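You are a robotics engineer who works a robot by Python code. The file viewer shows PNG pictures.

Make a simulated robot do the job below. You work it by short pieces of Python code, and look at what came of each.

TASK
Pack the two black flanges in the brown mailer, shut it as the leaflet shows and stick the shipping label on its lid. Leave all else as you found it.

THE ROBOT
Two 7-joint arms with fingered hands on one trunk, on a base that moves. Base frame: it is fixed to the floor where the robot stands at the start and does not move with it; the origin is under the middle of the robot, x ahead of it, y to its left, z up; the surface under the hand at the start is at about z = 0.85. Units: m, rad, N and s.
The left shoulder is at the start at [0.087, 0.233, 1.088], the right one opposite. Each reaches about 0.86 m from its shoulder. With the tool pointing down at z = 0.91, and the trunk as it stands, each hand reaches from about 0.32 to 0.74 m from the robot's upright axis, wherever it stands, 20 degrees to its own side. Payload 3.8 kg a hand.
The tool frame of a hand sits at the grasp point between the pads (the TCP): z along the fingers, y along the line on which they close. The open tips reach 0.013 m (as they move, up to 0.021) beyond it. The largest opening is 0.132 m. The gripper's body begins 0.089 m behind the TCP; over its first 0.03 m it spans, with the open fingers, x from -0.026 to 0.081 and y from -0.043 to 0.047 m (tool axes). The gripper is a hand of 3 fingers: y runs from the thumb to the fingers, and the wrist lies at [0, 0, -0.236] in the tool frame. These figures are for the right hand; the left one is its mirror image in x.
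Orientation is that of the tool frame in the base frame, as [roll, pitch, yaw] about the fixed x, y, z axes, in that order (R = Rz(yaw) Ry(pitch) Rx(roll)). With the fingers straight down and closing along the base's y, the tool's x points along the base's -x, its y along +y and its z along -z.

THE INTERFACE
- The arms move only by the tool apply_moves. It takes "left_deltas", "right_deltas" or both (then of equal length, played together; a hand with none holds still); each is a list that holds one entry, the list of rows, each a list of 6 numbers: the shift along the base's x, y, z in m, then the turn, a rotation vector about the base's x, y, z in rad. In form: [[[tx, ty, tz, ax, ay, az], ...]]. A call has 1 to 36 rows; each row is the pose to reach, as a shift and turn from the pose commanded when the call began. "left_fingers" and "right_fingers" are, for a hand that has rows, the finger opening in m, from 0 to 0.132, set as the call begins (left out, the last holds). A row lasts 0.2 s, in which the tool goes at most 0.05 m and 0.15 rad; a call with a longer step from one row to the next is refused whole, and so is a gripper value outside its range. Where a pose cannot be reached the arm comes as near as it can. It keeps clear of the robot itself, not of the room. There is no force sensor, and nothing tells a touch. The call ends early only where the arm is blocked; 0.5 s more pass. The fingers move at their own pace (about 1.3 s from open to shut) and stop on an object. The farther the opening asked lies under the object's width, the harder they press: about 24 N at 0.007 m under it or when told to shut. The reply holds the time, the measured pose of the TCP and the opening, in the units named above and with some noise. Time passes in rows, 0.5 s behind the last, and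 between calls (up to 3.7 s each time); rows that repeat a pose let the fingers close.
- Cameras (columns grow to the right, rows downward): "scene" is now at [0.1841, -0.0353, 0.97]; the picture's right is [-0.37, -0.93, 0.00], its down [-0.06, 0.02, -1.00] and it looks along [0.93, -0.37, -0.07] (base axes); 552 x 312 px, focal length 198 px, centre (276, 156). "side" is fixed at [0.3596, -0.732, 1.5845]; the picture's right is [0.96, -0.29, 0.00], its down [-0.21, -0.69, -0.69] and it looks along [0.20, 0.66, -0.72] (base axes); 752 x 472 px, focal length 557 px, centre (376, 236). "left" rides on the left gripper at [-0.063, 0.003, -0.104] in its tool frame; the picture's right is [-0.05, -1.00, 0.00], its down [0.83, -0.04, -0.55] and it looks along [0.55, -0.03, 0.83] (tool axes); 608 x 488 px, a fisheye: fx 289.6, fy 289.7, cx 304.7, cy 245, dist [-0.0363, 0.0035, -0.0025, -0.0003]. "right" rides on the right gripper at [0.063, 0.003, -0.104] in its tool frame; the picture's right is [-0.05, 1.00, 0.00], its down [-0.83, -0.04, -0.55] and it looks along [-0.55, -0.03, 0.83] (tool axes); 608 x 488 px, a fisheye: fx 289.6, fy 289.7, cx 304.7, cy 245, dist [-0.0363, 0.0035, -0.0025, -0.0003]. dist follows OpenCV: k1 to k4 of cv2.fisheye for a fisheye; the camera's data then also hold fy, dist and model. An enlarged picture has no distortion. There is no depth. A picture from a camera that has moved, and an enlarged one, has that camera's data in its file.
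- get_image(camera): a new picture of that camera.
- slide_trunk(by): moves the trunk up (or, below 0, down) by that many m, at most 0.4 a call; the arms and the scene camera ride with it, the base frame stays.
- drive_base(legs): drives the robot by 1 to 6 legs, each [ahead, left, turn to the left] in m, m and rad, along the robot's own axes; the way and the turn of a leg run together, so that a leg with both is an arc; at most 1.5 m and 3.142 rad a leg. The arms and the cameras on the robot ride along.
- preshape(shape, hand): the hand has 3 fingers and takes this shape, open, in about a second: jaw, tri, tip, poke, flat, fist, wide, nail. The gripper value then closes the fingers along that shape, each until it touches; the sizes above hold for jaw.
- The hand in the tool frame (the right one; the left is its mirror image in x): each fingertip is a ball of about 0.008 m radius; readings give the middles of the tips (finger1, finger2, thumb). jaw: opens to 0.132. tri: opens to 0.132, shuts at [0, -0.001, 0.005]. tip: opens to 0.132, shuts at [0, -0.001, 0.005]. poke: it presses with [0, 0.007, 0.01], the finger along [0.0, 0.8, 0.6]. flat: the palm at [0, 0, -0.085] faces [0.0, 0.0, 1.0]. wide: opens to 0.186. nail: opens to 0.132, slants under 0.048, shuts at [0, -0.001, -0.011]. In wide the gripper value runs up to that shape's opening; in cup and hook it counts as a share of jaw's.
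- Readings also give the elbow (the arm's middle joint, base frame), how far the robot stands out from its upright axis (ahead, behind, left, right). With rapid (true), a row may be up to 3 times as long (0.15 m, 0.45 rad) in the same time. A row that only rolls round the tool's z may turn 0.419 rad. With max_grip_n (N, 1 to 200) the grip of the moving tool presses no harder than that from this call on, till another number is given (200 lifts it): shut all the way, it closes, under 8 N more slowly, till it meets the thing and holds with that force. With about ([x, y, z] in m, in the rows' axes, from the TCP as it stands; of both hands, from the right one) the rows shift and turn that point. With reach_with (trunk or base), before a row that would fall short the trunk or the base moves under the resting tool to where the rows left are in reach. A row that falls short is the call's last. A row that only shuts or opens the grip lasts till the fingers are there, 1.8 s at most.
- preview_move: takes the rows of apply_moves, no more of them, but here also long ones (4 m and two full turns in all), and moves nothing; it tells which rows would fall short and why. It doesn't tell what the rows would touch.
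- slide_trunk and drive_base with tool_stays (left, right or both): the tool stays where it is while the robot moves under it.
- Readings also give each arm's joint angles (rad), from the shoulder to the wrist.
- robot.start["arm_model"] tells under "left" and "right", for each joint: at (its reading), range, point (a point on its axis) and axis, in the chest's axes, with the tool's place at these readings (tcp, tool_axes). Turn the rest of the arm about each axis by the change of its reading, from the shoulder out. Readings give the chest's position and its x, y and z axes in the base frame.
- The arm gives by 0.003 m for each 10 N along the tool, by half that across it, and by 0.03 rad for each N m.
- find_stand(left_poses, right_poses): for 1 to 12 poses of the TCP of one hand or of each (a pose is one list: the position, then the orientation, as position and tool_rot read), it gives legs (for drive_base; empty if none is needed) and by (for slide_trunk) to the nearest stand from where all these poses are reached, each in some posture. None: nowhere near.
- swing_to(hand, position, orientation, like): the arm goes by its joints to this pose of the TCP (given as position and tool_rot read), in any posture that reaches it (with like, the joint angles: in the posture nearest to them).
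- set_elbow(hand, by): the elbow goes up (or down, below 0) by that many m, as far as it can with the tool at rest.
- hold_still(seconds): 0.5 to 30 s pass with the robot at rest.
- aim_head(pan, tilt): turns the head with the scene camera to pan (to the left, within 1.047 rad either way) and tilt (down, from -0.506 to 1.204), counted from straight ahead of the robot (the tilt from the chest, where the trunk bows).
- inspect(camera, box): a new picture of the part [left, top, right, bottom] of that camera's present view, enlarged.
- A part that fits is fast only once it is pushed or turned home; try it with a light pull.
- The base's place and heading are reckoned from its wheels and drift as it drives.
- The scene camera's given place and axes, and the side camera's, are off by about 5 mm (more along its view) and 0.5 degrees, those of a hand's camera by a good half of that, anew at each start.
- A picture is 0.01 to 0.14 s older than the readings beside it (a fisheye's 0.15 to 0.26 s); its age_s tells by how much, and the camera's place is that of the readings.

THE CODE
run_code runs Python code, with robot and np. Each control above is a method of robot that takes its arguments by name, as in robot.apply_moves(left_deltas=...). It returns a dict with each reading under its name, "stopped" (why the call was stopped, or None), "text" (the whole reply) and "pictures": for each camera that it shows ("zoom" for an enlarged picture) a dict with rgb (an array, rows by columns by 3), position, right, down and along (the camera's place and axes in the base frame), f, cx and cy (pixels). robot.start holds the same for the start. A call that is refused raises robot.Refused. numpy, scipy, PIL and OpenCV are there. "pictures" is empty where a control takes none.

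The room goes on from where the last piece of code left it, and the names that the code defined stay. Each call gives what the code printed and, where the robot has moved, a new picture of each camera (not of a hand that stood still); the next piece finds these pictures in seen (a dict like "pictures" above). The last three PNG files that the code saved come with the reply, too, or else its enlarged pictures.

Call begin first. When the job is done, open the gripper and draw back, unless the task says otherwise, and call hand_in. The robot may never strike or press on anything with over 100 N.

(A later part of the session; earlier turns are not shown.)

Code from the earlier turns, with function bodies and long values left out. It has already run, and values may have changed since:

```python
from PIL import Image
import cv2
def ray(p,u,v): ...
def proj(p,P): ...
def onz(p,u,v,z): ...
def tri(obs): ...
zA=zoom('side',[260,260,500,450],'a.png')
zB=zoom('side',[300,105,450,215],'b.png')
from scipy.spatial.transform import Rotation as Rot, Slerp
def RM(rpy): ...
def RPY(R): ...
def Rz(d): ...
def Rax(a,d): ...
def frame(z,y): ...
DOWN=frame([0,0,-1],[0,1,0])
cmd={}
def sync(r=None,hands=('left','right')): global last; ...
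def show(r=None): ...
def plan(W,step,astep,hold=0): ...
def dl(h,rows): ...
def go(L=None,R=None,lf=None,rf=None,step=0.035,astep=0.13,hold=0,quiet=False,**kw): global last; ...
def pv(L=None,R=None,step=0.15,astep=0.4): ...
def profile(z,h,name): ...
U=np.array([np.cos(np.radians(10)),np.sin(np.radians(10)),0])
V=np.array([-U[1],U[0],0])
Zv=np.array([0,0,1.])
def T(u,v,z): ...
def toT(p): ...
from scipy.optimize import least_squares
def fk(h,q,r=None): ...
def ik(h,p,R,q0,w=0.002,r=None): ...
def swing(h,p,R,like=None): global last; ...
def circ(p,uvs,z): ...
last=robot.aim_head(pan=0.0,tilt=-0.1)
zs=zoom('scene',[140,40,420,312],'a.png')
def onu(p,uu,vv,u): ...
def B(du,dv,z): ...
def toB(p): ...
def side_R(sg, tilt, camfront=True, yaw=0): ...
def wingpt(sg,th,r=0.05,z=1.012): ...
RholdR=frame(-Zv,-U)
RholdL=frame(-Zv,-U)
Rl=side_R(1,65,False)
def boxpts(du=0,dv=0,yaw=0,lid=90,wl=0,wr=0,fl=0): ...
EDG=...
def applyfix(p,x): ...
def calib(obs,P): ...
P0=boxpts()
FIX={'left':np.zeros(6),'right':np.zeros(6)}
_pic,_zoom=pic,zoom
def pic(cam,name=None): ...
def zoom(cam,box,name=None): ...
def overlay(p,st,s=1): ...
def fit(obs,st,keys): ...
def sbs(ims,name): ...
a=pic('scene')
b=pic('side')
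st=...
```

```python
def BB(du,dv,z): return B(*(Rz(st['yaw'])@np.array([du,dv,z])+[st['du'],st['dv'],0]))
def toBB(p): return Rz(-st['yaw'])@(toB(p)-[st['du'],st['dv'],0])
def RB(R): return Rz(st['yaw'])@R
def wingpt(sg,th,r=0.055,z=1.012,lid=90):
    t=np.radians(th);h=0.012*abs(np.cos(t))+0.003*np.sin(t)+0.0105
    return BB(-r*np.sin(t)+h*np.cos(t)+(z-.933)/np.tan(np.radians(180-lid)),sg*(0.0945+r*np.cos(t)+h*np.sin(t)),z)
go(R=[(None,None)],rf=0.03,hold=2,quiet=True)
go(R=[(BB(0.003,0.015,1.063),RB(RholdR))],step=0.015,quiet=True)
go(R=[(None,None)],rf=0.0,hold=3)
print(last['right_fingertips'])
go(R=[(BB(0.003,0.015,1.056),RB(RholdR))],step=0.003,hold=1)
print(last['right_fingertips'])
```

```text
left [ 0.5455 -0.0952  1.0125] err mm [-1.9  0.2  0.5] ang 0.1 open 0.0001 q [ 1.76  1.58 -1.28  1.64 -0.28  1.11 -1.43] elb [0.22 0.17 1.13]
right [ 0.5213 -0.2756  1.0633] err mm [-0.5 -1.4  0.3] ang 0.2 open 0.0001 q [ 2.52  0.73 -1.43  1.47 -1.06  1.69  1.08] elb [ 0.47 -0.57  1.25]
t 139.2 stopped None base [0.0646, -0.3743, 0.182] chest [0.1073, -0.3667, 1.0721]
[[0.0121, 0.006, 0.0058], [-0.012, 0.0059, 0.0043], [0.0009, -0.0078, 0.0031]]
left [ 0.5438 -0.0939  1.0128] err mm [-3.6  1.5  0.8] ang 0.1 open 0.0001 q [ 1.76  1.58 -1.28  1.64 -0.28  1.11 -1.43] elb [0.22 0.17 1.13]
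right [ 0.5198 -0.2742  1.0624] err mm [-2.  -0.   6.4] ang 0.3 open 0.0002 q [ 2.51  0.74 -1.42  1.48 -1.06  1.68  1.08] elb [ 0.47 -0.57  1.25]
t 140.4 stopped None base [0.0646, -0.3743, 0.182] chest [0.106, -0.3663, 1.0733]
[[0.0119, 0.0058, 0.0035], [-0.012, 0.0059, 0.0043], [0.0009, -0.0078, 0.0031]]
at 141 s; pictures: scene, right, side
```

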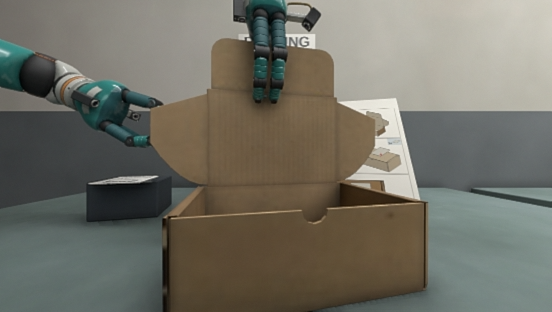

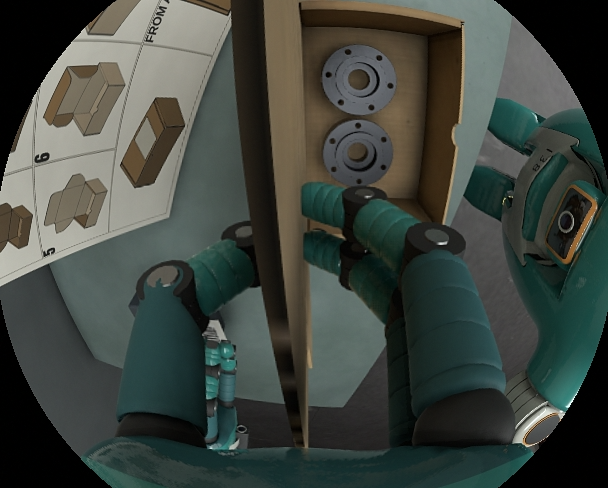

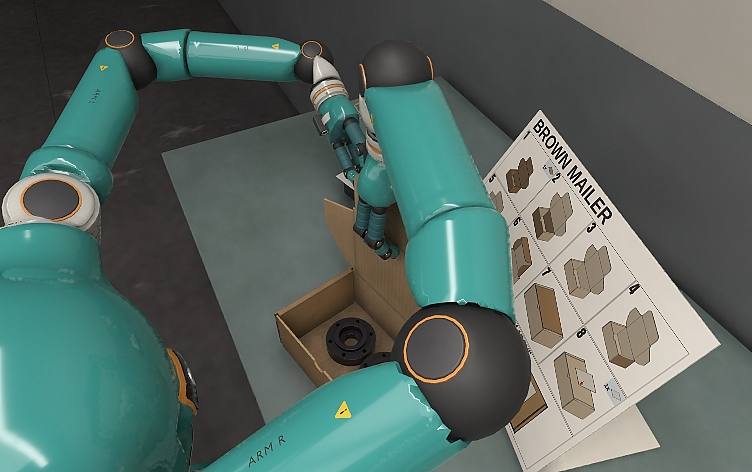

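```python
pv(L=[(wingpt(1,0)+0.012*U,RB(Rl)),(wingpt(1,90),RB(Rl)),(wingpt(1,135),RB(Rl))])
go(L=[(wingpt(1,0)+0.012*U,RB(Rl))],step=0.02,quiet=True)
go(L=[(wingpt(1,th),RB(Rl)) for th in range(0,46,5)],hold=1)
a=pic('scene');b=pic('side');c=pic('right')
s2={**st,'wl':45}
sbs([overlay(a,s2,2),overlay(b,s2)],'a.png')
```

```text
every row is in reach
left fingertips at the last pose, as now bent (base frame): [[0.46, -0.243, 1.009], [0.438, -0.252, 1.009], [0.448, -0.247, 1.012]]
left [ 0.4455 -0.1607  1.0103] err mm [ 1.1  1.6 -1.7] ang 0.2 open 0.0001 q [ 1.7   1.93 -1.24  2.32 -0.3   0.56 -1.24] elb [0.11 0.19 1.17]
right [ 0.5196 -0.2743  1.0624] err mm [-2.2 -0.1  6.4] ang 0.4 open 0.0003 q [ 2.51  0.74 -1.42  1.48 -1.06  1.68  1.08] elb [ 0.47 -0.57  1.25]
t 147.7 stopped None base [0.0646, -0.3743, 0.182] chest [0.1062, -0.3663, 1.0732]
at 150 s; pictures: scene, left, side, a.png
```

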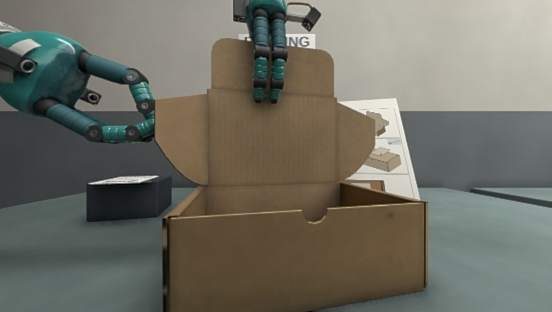

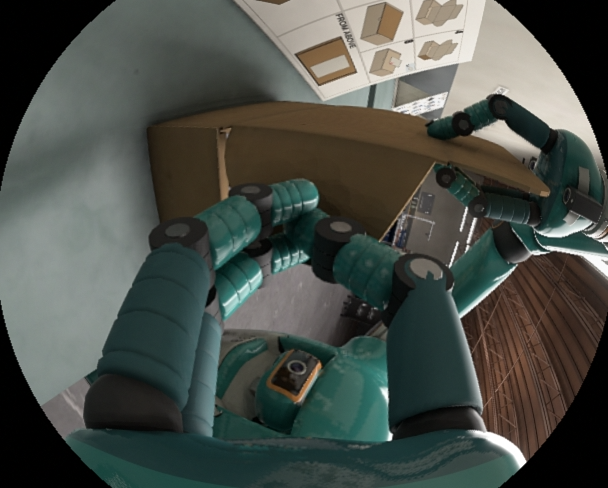

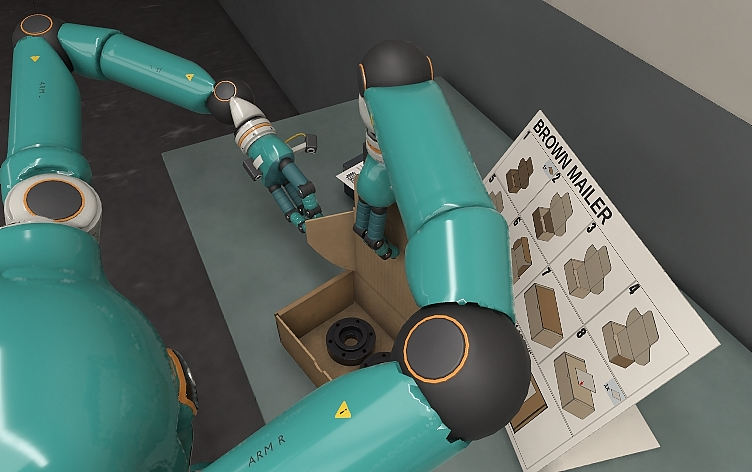

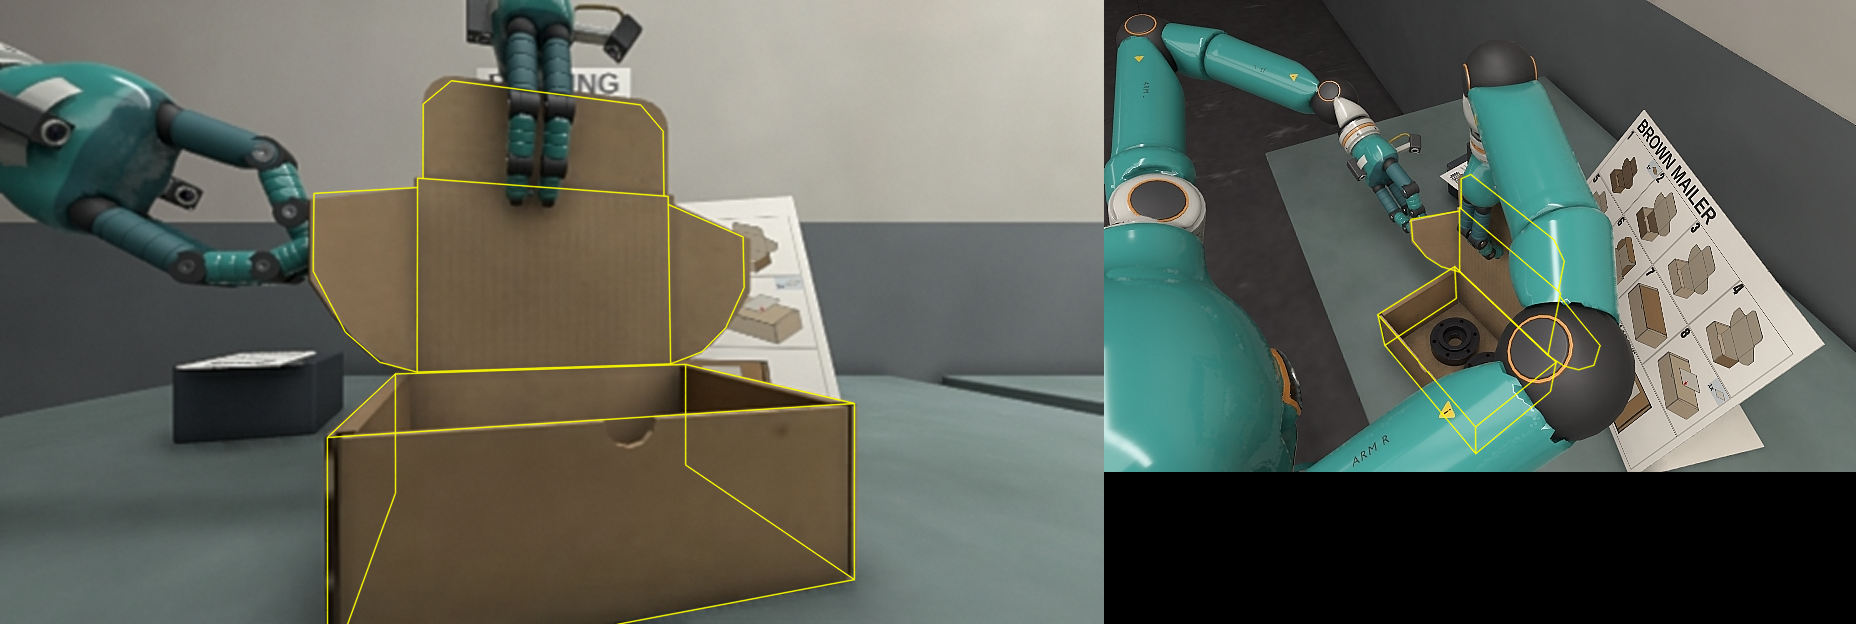

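```python
go(L=[(wingpt(1,th),RB(Rl)) for th in range(50,121,5)],hold=2)
a=pic('scene');b=pic('side');c=pic('right')
s2={**st,'wl':120}
sbs([overlay(a,s2,2),overlay(b,s2)],'a.png')
go(L=[(wingpt(1,th),RB(Rl)) for th in range(110,49,-10)],hold=2)
a=pic('scene');b=pic('side');c=pic('right')
s2={**st,'wl':90}
sbs([overlay(a,s2,2),overlay(b,s2)],'b.png')
```

```text
left [ 0.4387 -0.2329  1.0109] err mm [-0.8  2.  -1.1] ang 0.2 open 0.0001 q [ 1.89  1.78 -1.35  2.46 -0.72  0.34 -0.75] elb [0.16 0.18 1.16]
right [ 0.5199 -0.2743  1.0623] err mm [-1.9 -0.1  6.3] ang 0.4 open 0.0005 q [ 2.51  0.74 -1.42  1.48 -1.06  1.68  1.08] elb [ 0.47 -0.57  1.25]
t 155.0 stopped None base [0.0646, -0.3743, 0.182] chest [0.106, -0.3663, 1.0734]
left [ 0.4396 -0.1651  1.0124] err mm [-1.3  1.7  0.4] ang 0.4 open 0.0001 q [ 1.78  1.94 -1.32  2.35 -0.32  0.55 -1.22] elb [0.1  0.18 1.16]
right [ 0.5198 -0.2743  1.0623] err mm [-2.  -0.1  6.3] ang 0.4 open 0.0002 q [ 2.51  0.74 -1.42  1.48 -1.06  1.68  1.08] elb [ 0.47 -0.57  1.25]
t 159.5 stopped None base [0.0646, -0.3743, 0.182] chest [0.1061, -0.3664, 1.0734]
at 161 s; pictures: scene, left, side, a.png, b.png
```

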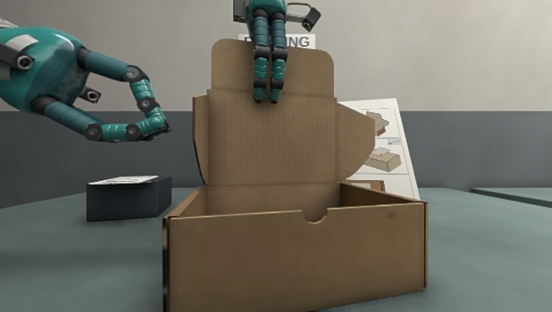

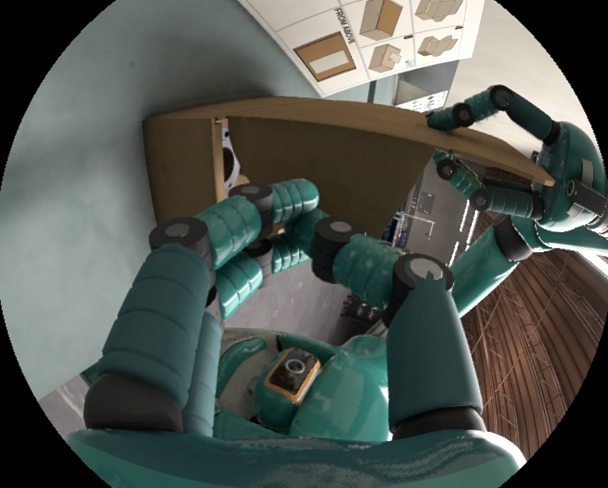

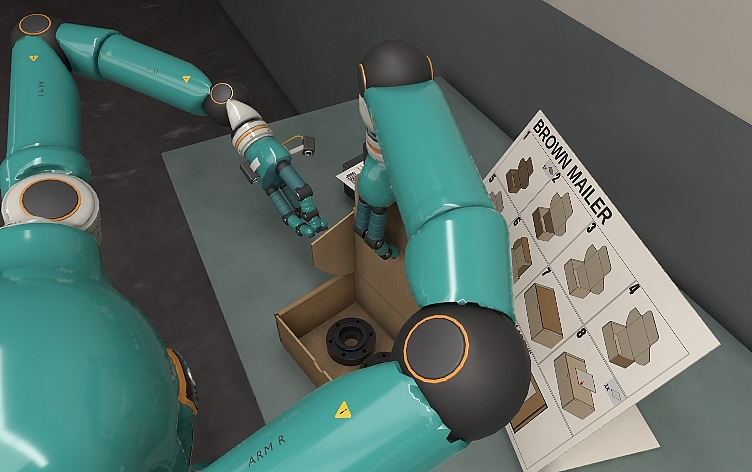

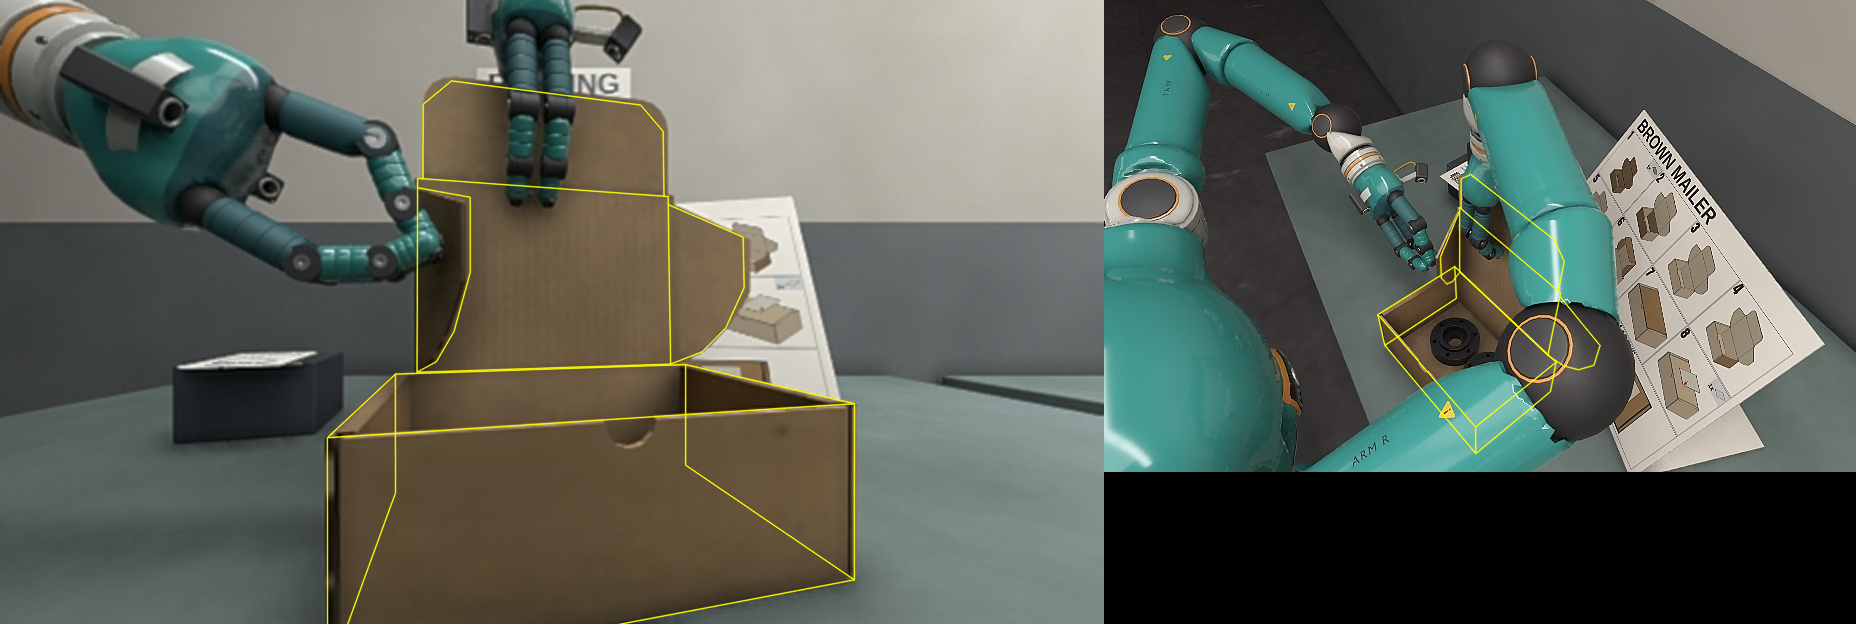

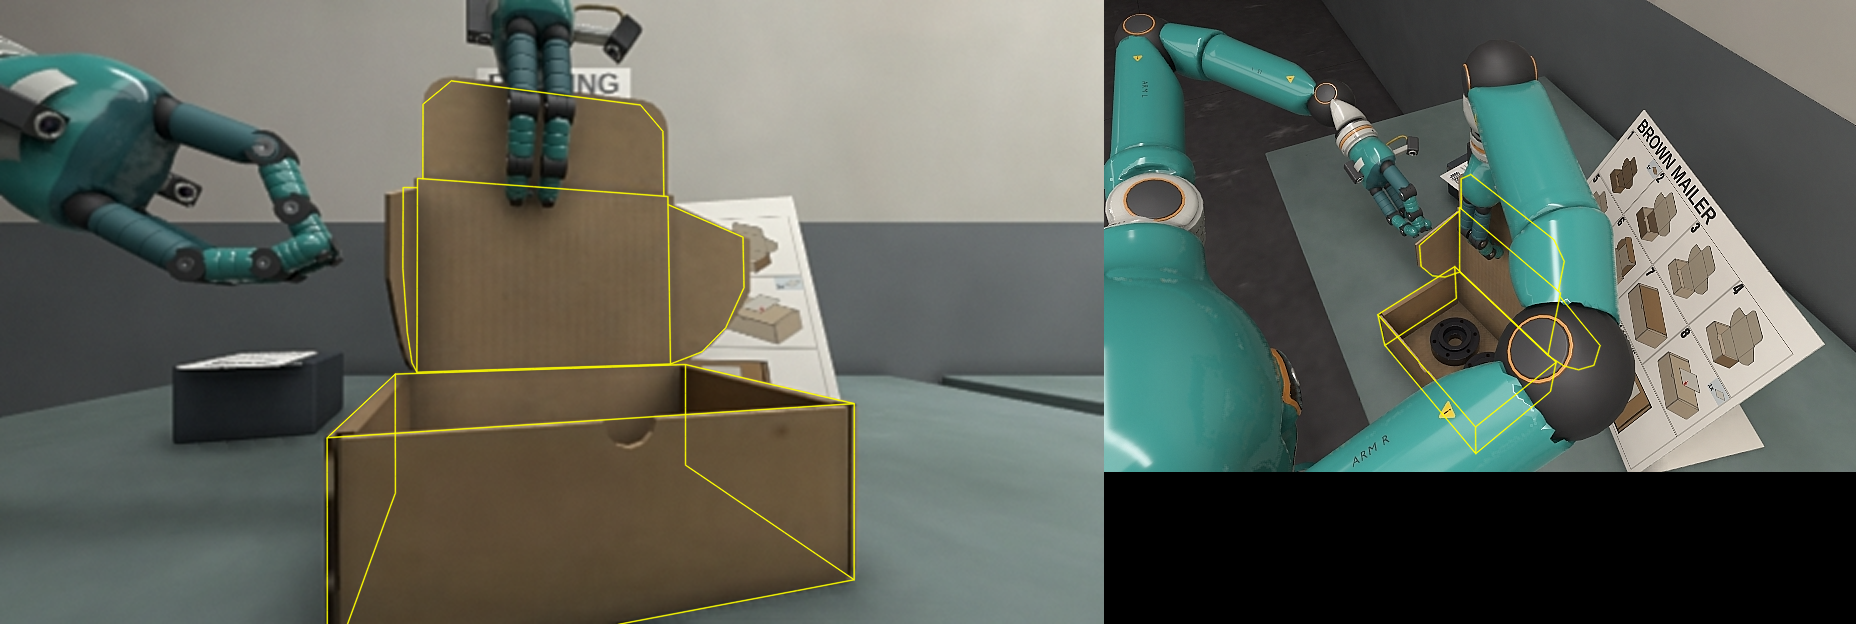

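```python
def wingang(p,sg,uv,key='top'):
    S='L' if sg>0 else 'R';k='w'+S.lower()
    return fit([(p,'w'+S+key,*uv)],{**st,k:90},[k])[k]
z0=zoom('scene',[150,70,290,200]);Image.fromarray(overlay(z0,{**st,'wl':83},2)).save('a.png')
go(L=[(wingpt(1,th),RB(Rl)) for th in list(range(60,121,10))+[124,127]],hold=3)
go(L=[(wingpt(1,th),RB(Rl)) for th in range(110,59,-10)],hold=2,quiet=True)
z0=zoom('scene',[150,70,290,200]);Image.fromarray(overlay(z0,{**st,'wl':90},2)).save('b.png')
z1=zoom('side',[270,180,420,330]);Image.fromarray(overlay(z1,{**st,'wl':90},1)).save('c.png')
```

```text
left [ 0.4423 -0.2386  1.0115] err mm [-0.6  1.5 -0.5] ang 0.3 open 0.0001 q [ 1.86  1.75 -1.3   2.45 -0.78  0.34 -0.67] elb [0.17 0.18 1.15]
right [ 0.5199 -0.2744  1.0622] err mm [-1.9 -0.2  6.2] ang 0.4 open 0.0003 q [ 2.51  0.73 -1.42  1.48 -1.06  1.68  1.08] elb [ 0.47 -0.57  1.25]
t 166.9 stopped None base [0.0646, -0.3743, 0.182] chest [0.106, -0.3663, 1.0734]
at 171 s; pictures: scene, left, side, a.png, b.png, c.png
```

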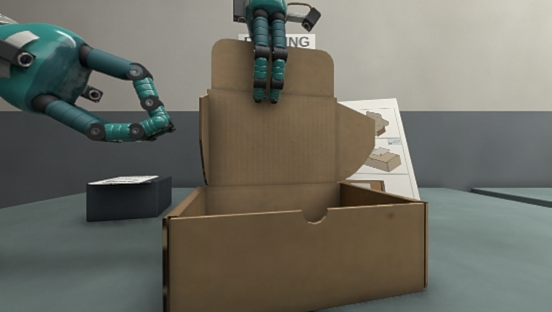

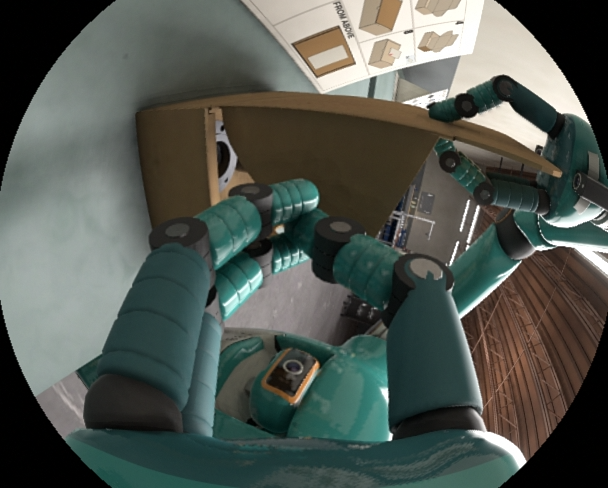

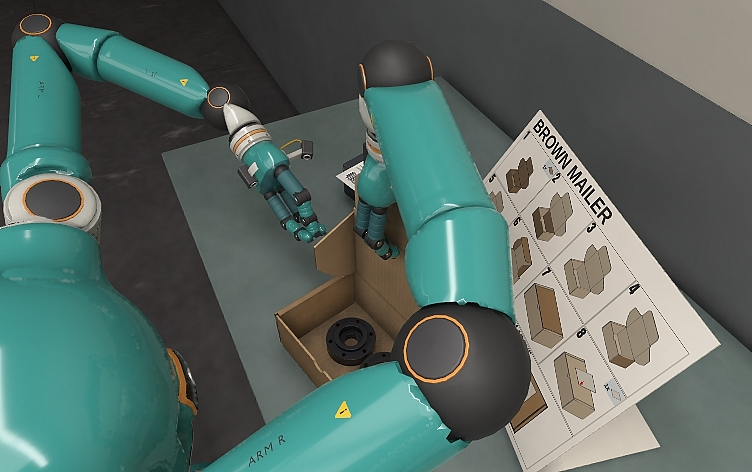

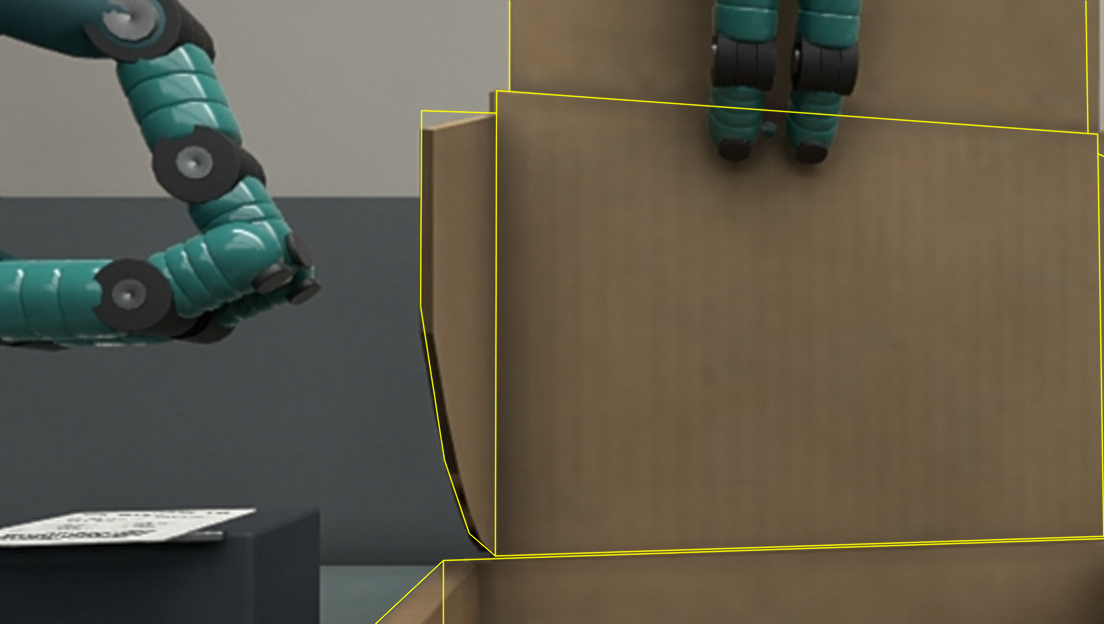

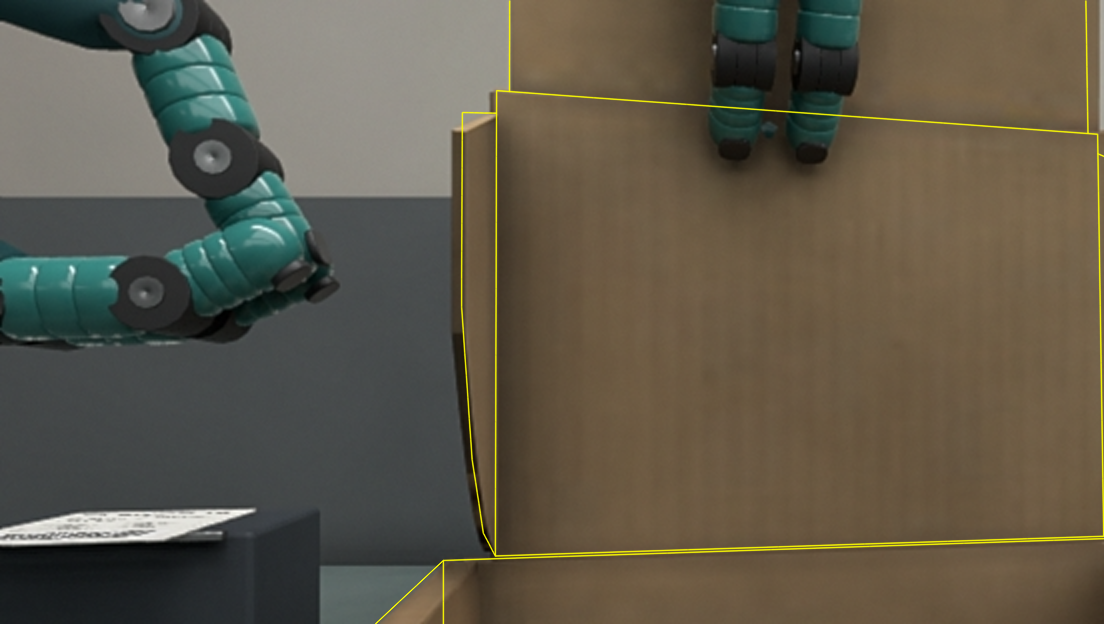

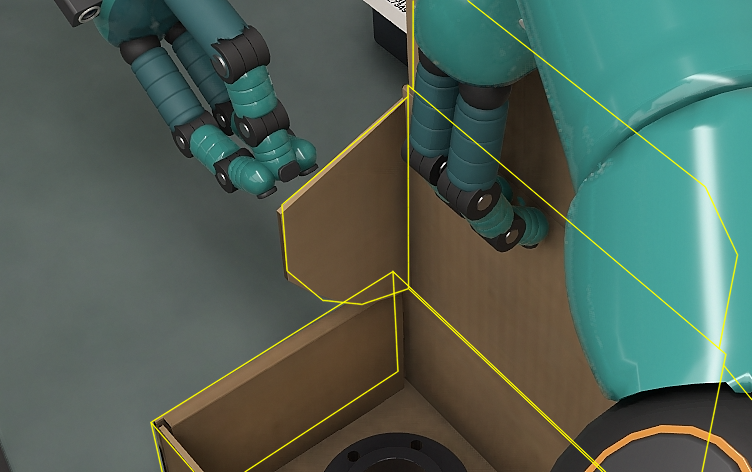

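```python
go(L=[(wingpt(1,th),RB(Rl)) for th in list(range(70,121,10))+[125,130]],hold=3,quiet=True)
go(L=[(wingpt(1,th),RB(Rl)) for th in range(110,59,-10)]+[(B(-0.03,0.24,1.05),Rl)],quiet=True)
go(R=[(BB(0.003,0.015,1.063),RB(RholdR))],step=0.004,quiet=True)
go(R=[(None,None)],rf=0.04,hold=3,quiet=True)
go(R=[(BB(0.003,0.015,1.18),RB(RholdR))],step=0.025,quiet=True)
Rr=side_R(-1,65,False)
pv(R=[(B(-0.05,-0.18,1.18),RholdR),(B(-0.08,-0.24,1.08),Rz(10)@Rax([0,0,1],180)@DOWN),(B(-0.06,-0.24,1.03),Rr)])
go(R=[(B(-0.05,-0.18,1.18),RholdR)],rf=0.0)
```

```text
every row is in reach
right fingertips at the last pose, as now bent (base frame): [[0.537, -0.543, 1.004], [0.513, -0.546, 1.004], [0.521, -0.522, 1.056]]
left [ 0.4704 -0.057   1.0482] err mm [ 0.6  1.3 -1.8] ang 0.3 open 0.0001 q [ 1.64  1.83 -1.15  1.78 -0.2   1.21 -1.45] elb [0.14 0.18 1.15]
right [ 0.523  -0.4776  1.1824] err mm [ 0.  -2.2  2.4] ang 0.4 open 0.0 q [ 2.64  1.23 -1.37  1.59 -0.94  2.    1.08] elb [ 0.42 -0.72  1.28]
t 186.8 stopped None base [0.0646, -0.3744, 0.182] chest [0.1053, -0.3665, 1.075]
at 187 s; pictures: scene, right, left, side
```

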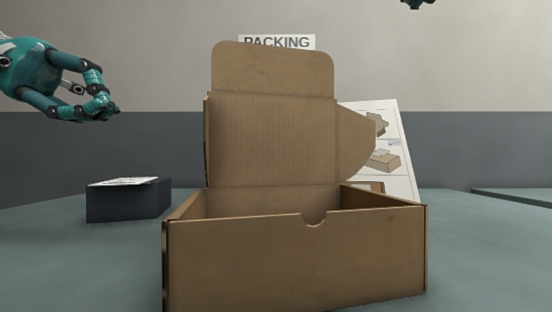

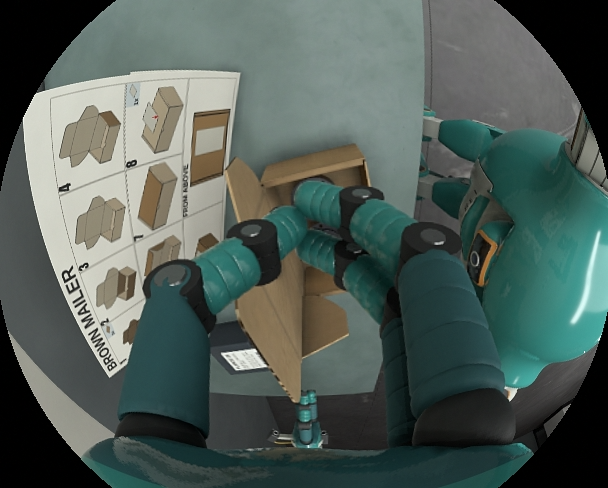

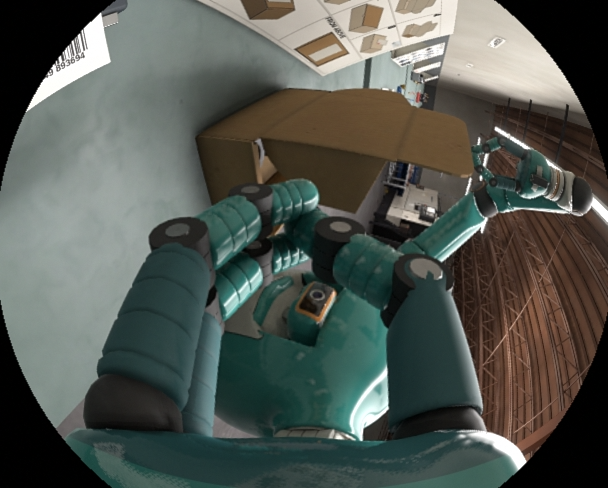

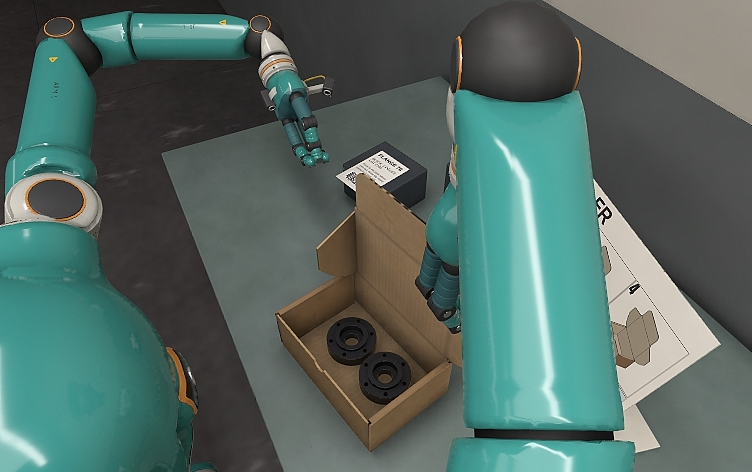

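```python
last=robot.drive_base(legs=[[-0.09,0,0]]); sync(); show()
Rr0=Rz(190)@DOWN
pv(R=[(B(-0.12,-0.26,1.08),Rr0),(B(-0.11,-0.22,1.0),Rr)])
go(R=[(B(-0.12,-0.26,1.08),Rr0),(B(-0.11,-0.22,1.0),Rr)],quiet=True)
pv(L=[(B(-0.08,0.2,1.17),Rz(-40)@DOWN),(BB(0,-0.015,1.17),RB(frame(-Zv,-U)))])
pv(L=[(B(-0.08,0.2,1.17),Rz(-40)@DOWN),(BB(0,-0.015,1.17),RB(frame(-Zv,U)))])
show()
```

```text
left [ 0.3816 -0.0721  1.0473] err mm [0. 0. 0.] ang 0.0 open 0.0001 q [ 1.64  1.83 -1.15  1.78 -0.2   1.21 -1.46] elb [0.05 0.17 1.15]
right [ 0.4342 -0.4942  1.1829] err mm [0. 0. 0.] ang 0.0 open 0.0 q [ 2.64  1.23 -1.37  1.59 -0.94  2.    1.08] elb [ 0.33 -0.74  1.28]
t 190.5 stopped None base [-0.0225, -0.3908, 0.175] chest [0.0175, -0.3815, 1.0765]
every row is in reach
right fingertips at the last pose, as now bent (base frame): [[0.483, -0.521, 0.997], [0.459, -0.524, 0.997], [0.471, -0.523, 1.0]]
every row is in reach
left fingertips at the last pose, as now bent (base frame): [[0.525, -0.292, 1.167], [0.535, -0.314, 1.167], [0.533, -0.302, 1.169]]
every row is in reach
left fingertips at the last pose, as now bent (base frame): [[0.537, -0.313, 1.167], [0.527, -0.291, 1.167], [0.529, -0.303, 1.169]]
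left [ 0.382  -0.072   1.0469] err mm [ 0.4  0.1 -0.4] ang 0.0 open 0.0001 q [ 1.64  1.83 -1.15  1.78 -0.2   1.21 -1.46] elb [0.05 0.17 1.15]
right [ 0.4715 -0.5243  0.9994] err mm [ 0.6  0.9 -0.6] ang 0.4 open 0.0 q [ 1.64  1.78 -1.25  1.83 -0.22  1.09 -1.53] elb [ 0.25 -0.89  1.15]
t 196.1 stopped None base [-0.0229, -0.3909, 0.175] chest [0.018, -0.3814, 1.0762]
at 197 s; pictures: scene, right, left, side
```

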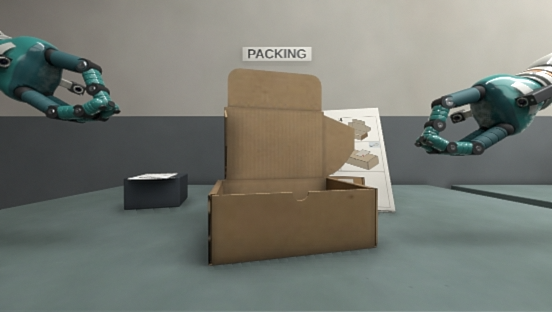

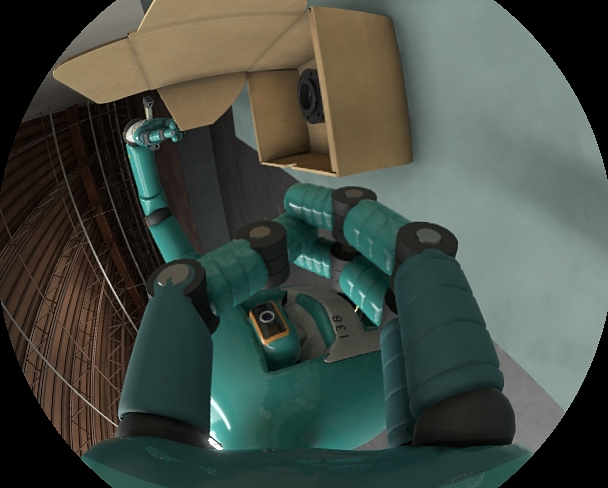

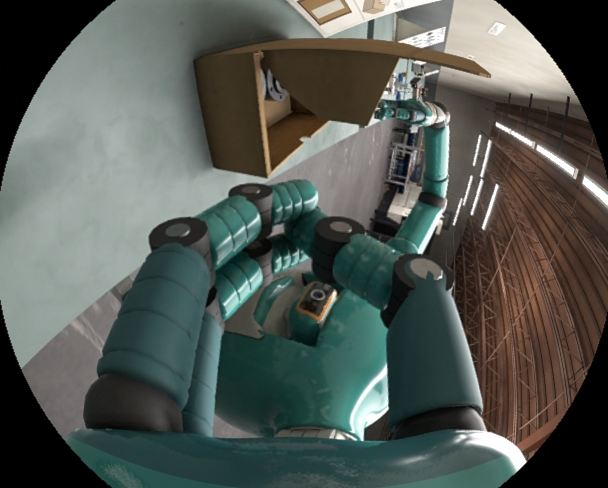

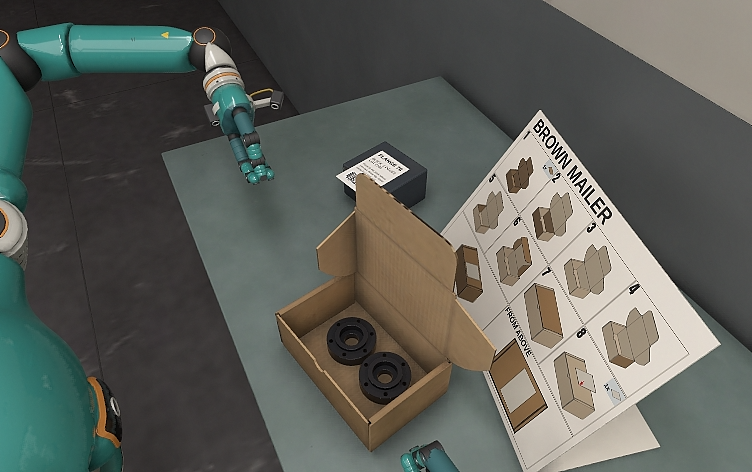

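```python
a=pic('scene');b=pic('side');l=pic('left');r=pic('right')
st['wl']=91
sth=fit([(r,'FRt',337,176),(r,'FRb',412,161),(r,'BRt',310,7),(r,'FLt',261,162),(r,'lidL',132,61),(l,'FLt',268,177),(l,'FLb',214,173),(l,'BLb',194,60),(l,'BLt',257,52)],st,['du','dv','yaw','lid'])
sts=fit([(b,'FLt',275,315),(b,'FRt',369,423),(b,'FRb',370,452),(b,'BRt',452,364),(b,'BLt',353,268),(b,'lidR',456,296),(b,'lidL',356,207)],st,['du','dv','yaw','lid'])
sbs([overlay(l,sth),overlay(r,sth)],'a.png');sbs([overlay(a,sth,2),overlay(b,sth)],'b.png')
st=sth
go(L=[(B(-0.10,0.2,1.17),Rz(55)@DOWN),(BB(0.003,-0.015,1.18),RB(RholdL)),(BB(0.003,-0.015,1.155),RB(RholdL))],lf=0.045,hold=1)
```

```text
{'du': -0.0115, 'dv': 0.0021, 'yaw': 11.9396, 'lid': 105.7271, 'wl': 91, 'wr': 0, 'fl': 0} [-0.8 -1.3 -2.4  0.3  0.6  3.1  0.   0.5 23.3  4.7  2.1 -0.8  1.7 -6.9
  1.2 -1.2 -0.3 -0.6]
{'du': -0.0143, 'dv': 0.0015, 'yaw': 12.0764, 'lid': 90.7292, 'wl': 91, 'wr': 0, 'fl': 0} [-0.  -1.4  0.4  1.9  0.1  0.6 -0.  -0.4 -0.2 -1.2 -0.4 -0.6  0.1  0.3]
left [ 0.5302 -0.2921  1.1798] err mm [-7.5 10.1 24.8] ang 2.8 open 0.045 q [ 2.7   0.31 -1.82  0.3  -0.86  2.02  0.75] elb [ 0.28 -0.21  1.27]
right [ 0.4711 -0.5244  0.9994] err mm [ 0.2  0.8 -0.6] ang 0.5 open 0.0 q [ 1.64  1.78 -1.25  1.83 -0.22  1.09 -1.53] elb [ 0.25 -0.88  1.14]
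t 207.2 stopped None base [-0.0229, -0.3909, 0.175] chest [0.0179, -0.3815, 1.0763]
at 207 s; pictures: scene, left, side, a.png, b.png
```

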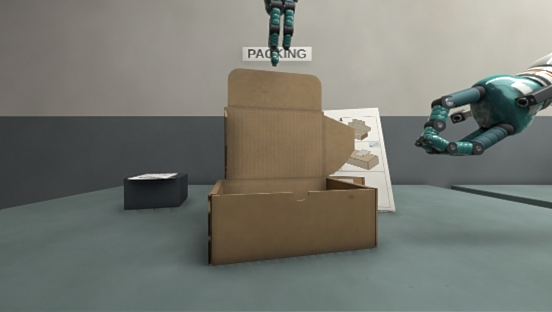

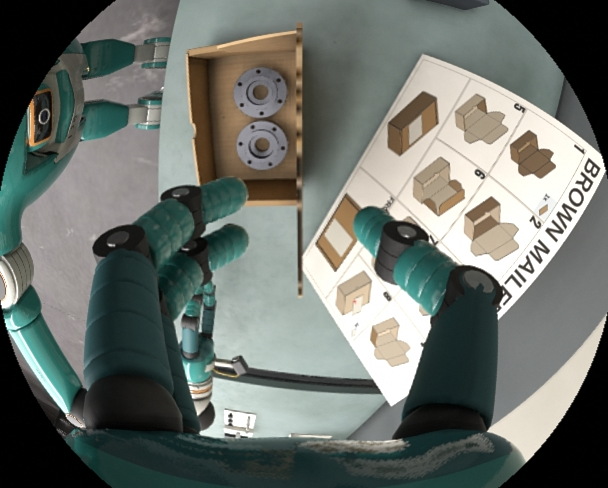

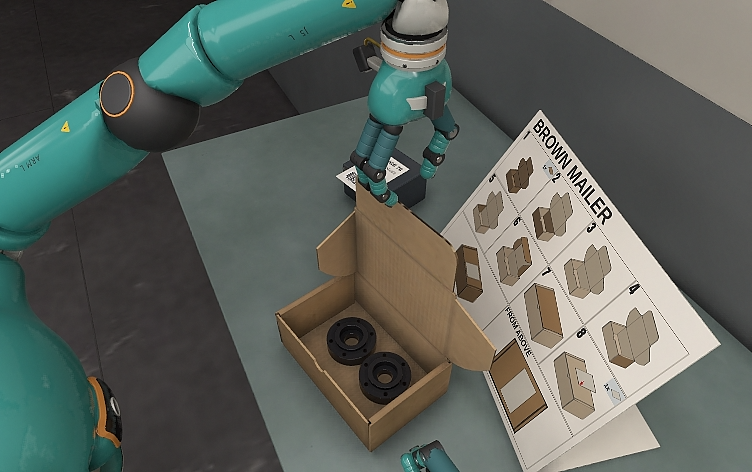

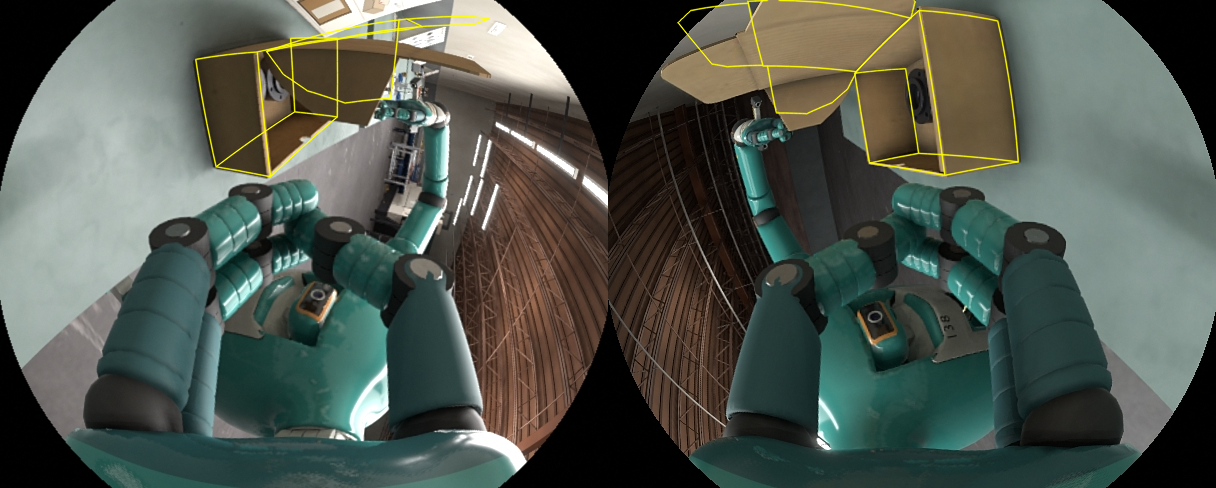

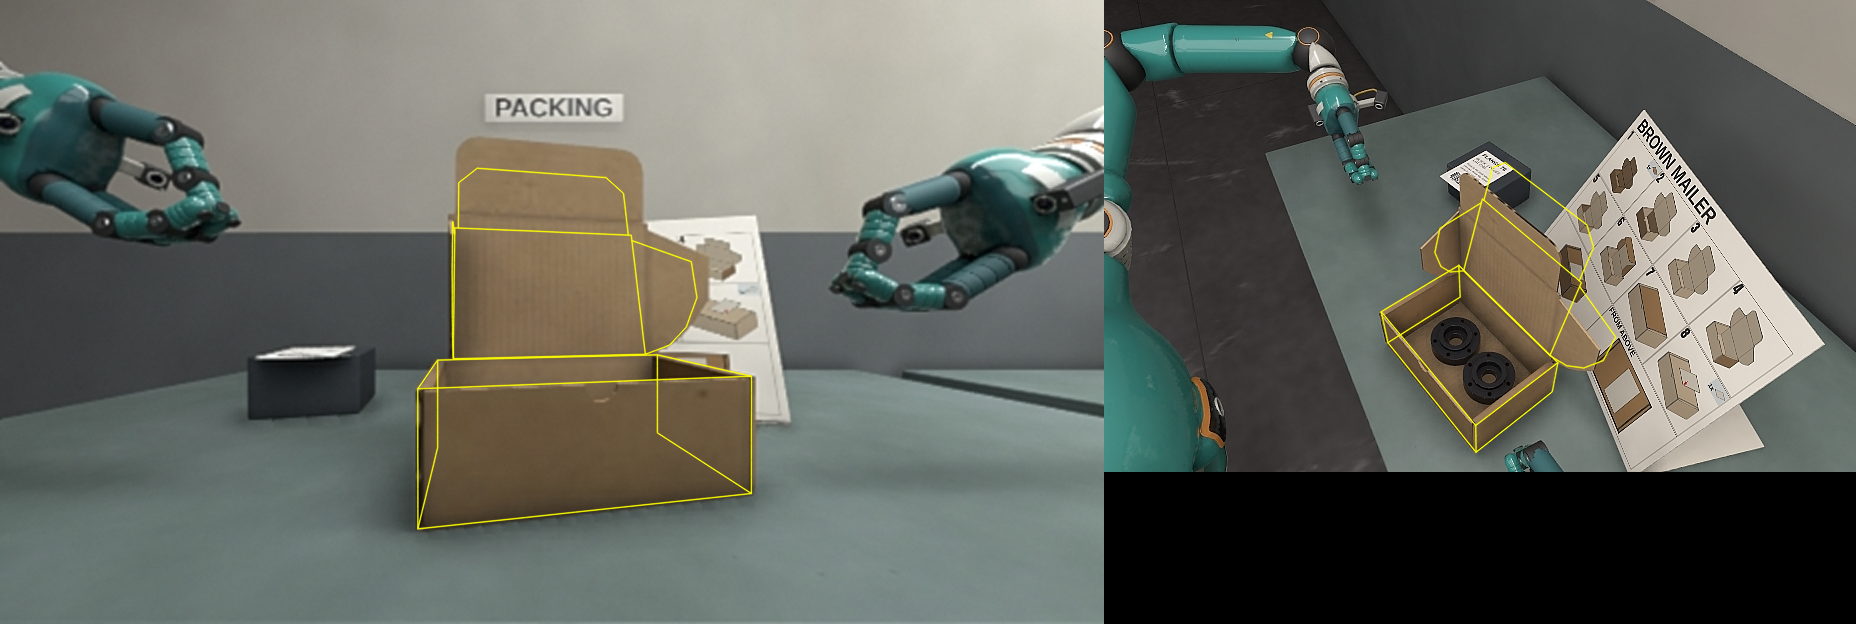

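```python
print(last['text'][-500:])
st.update(du=-0.012,dv=0.002,yaw=12.0,lid=90.7)
sync(hands=['left'])
_go=go
def go(L=None,R=None,lf=None,rf=None,step=0.035,astep=0.13,hold=0,quiet=False,**kw):
    global last
    rows=plan({'left':L,'right':R},step,astep,hold); hs=list(rows); n=len(rows[hs[0]])
    for s in range(0,n,36):
        a=dict(kw)
        for h in hs: a[h+'_deltas']=dl(h,rows[h][s:s+36])
        if lf is not None and s==0: a['left_fingers']=lf
        if rf is not None and s==0: a['right_fingers']=rf
        last=robot.apply_moves(**a)
        for h in hs: cmd[h]=rows[h][s:s+36][-1]
        if last['stopped'] or 'short' in last['text']:
            print('STOPPED',last['stopped'],last['text'][-400:]); show(); sync(hands=hs); raise RuntimeError('move ended early')
    if not quiet: show()
    return True
pv(L=[(BB(0.002,0.0,1.14),RB(RholdL)),(BB(0.002,-0.015,1.064),RB(RholdL))])
go(L=[(BB(0.002,0.0,1.14),RB(RholdL))],step=0.02,hold=1)
```

```text
], [0.0002, -0.0009, 0.0012]]
right_joint angles: [1.641, 1.778, -1.255, 1.829, -0.216, 1.093, -1.531]
right_elbow: [0.2544, -0.8844, 1.1434]
left joints allow a turn about the tool's z of: [3.665, -2.269]
trunk travel left (down, up): [-0.376, 0.105]
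robot x, y, heading: [-0.0229, -0.3909, 0.175]
stands out: [0.632, 0.28, 0.304, 0.609]
chest position: [0.0179, -0.3815, 1.0763]
chest axes: [[0.8794, 0.1588, -0.4488], [-0.1776, 0.9841, 0.0001], [0.4417, 0.0797, 0.8936]]
head pan, tilt: [0.0, 0.0]
every row is in reach
left fingertips at the last pose, as now bent (base frame): [[0.505, -0.303, 1.059], [0.513, -0.325, 1.059], [0.566, -0.291, 1.06]]
left [ 0.5323 -0.2877  1.1413] err mm [1.6 1.1 1.3] ang 0.2 open 0.045 q [ 2.7   0.49 -1.86  0.71 -0.8   1.81  0.94] elb [ 0.28 -0.15  1.29]
right [ 0.4711 -0.5244  0.9994] err mm [ 0.2  0.8 -0.6] ang 0.5 open 0.0 q [ 1.64  1.78 -1.25  1.83 -0.22  1.09 -1.53] elb [ 0.25 -0.88  1.14]
t 208.8 stopped None base [-0.0229, -0.3909, 0.175] chest [0.0178, -0.3815, 1.0766]
at 209 s; pictures: scene, left, side
```

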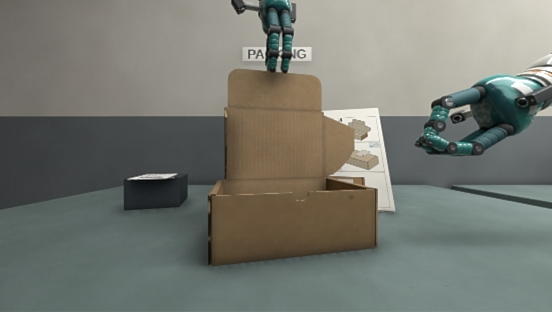

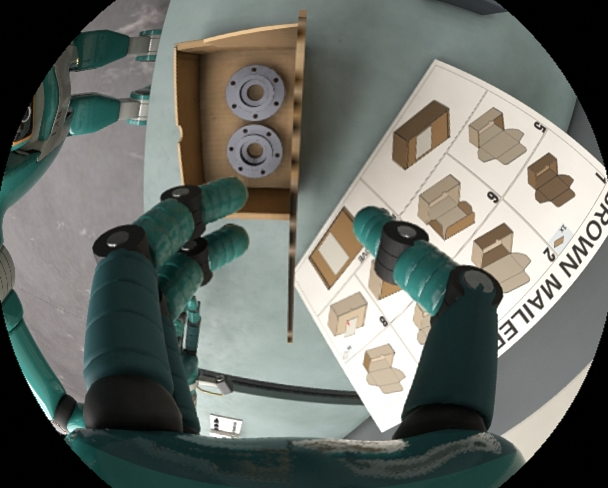

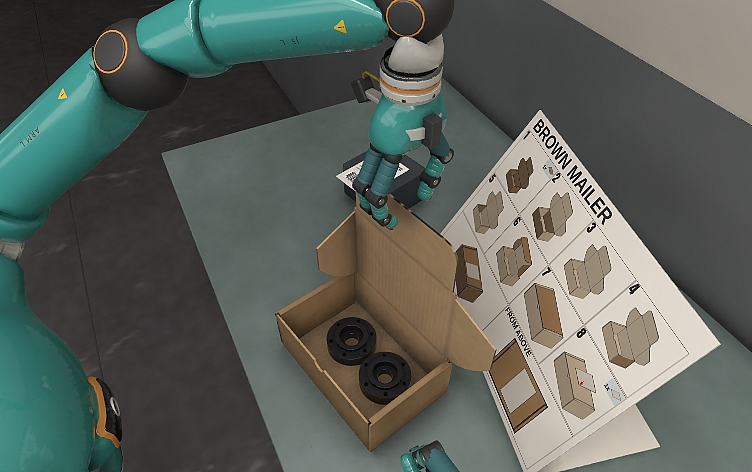

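```python
piv=BB(0.0,-0.015,1.064)
go(L=[(piv,RB(RholdL))],step=0.02,quiet=True)
go(L=[(None,None)],lf=0.002,hold=3,max_grip_n=10)
pr0=BB(-0.11,-0.120,0.908)
pv(R=[(BB(-0.11,-0.17,0.93),RB(Rr)),(pr0,RB(Rr))])
go(R=[(BB(-0.11,-0.16,0.92),RB(Rr)),(BB(-0.11,-0.128,0.908),RB(Rr))],step=0.02,quiet=True)
Ls=[];Rs_=[]
for a_ in np.linspace(0,-12.5,8):
    Ls.append((piv,Rz(a_)@RB(RholdL)));Rs_.append((piv+Rz(a_)@(pr0-piv),Rz(a_)@RB(Rr)))
go(L=Ls,R=Rs_,hold=1)
go(R=[(cmd['right'][0]-0.04*V+0.02*Zv,None),(B(-0.08,-0.23,1.0),Rr)],quiet=True)
a=pic('scene');b=pic('side');l=pic('left');r=pic('right')
hc=piv+Rz(-12.3)@(BB(0,0,1.064)-piv);st.update(du=toB(hc)[0],dv=toB(hc)[1],yaw=0);print(st)
sbs([overlay(l,st),overlay(r,st)],'a.png');sbs([overlay(a,st,2),overlay(b,st)],'b.png')
```

```text
left [ 0.5385 -0.3036  1.0656] err mm [ 4.1 -0.1  1.6] ang 0.2 open 0.0002 q [ 2.63  0.53 -1.86  0.94 -0.83  1.61  1.06] elb [ 0.29 -0.14  1.27]
right [ 0.4711 -0.5244  0.9995] err mm [ 0.2  0.8 -0.5] ang 0.5 open 0.0 q [ 1.64  1.78 -1.25  1.83 -0.22  1.09 -1.53] elb [ 0.25 -0.88  1.14]
t 212.4 stopped None base [-0.0229, -0.3909, 0.175] chest [0.0178, -0.3814, 1.0766]
every row is in reach
right fingertips at the last pose, as now bent (base frame): [[0.483, -0.435, 0.905], [0.46, -0.443, 0.905], [0.472, -0.44, 0.908]]
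left [ 0.5364 -0.3025  1.0655] err mm [2.  1.  1.5] ang 0.2 open 0.0002 q [ 2.62  0.54 -1.82  0.95 -0.86  1.62  0.85] elb [ 0.29 -0.13  1.26]
right [ 0.4438 -0.4258  0.9072] err mm [ 0.5 -0.6 -0.8] ang 0.1 open 0.0 q [ 1.58  1.57 -1.35  2.01 -0.31  0.68 -1.56] elb [ 0.3  -0.86  1.1 ]
t 216.2 stopped None base [-0.0229, -0.3909, 0.175] chest [0.0178, -0.3815, 1.0762]
{'du': np.float64(-0.00880278518026234), 'dv': np.float64(0.0023275803727043076), 'yaw': 0, 'lid': 90.7, 'wl': 91, 'wr': 0, 'fl': 0}
at 218 s; pictures: scene, right, left, side, a.png, b.png
```

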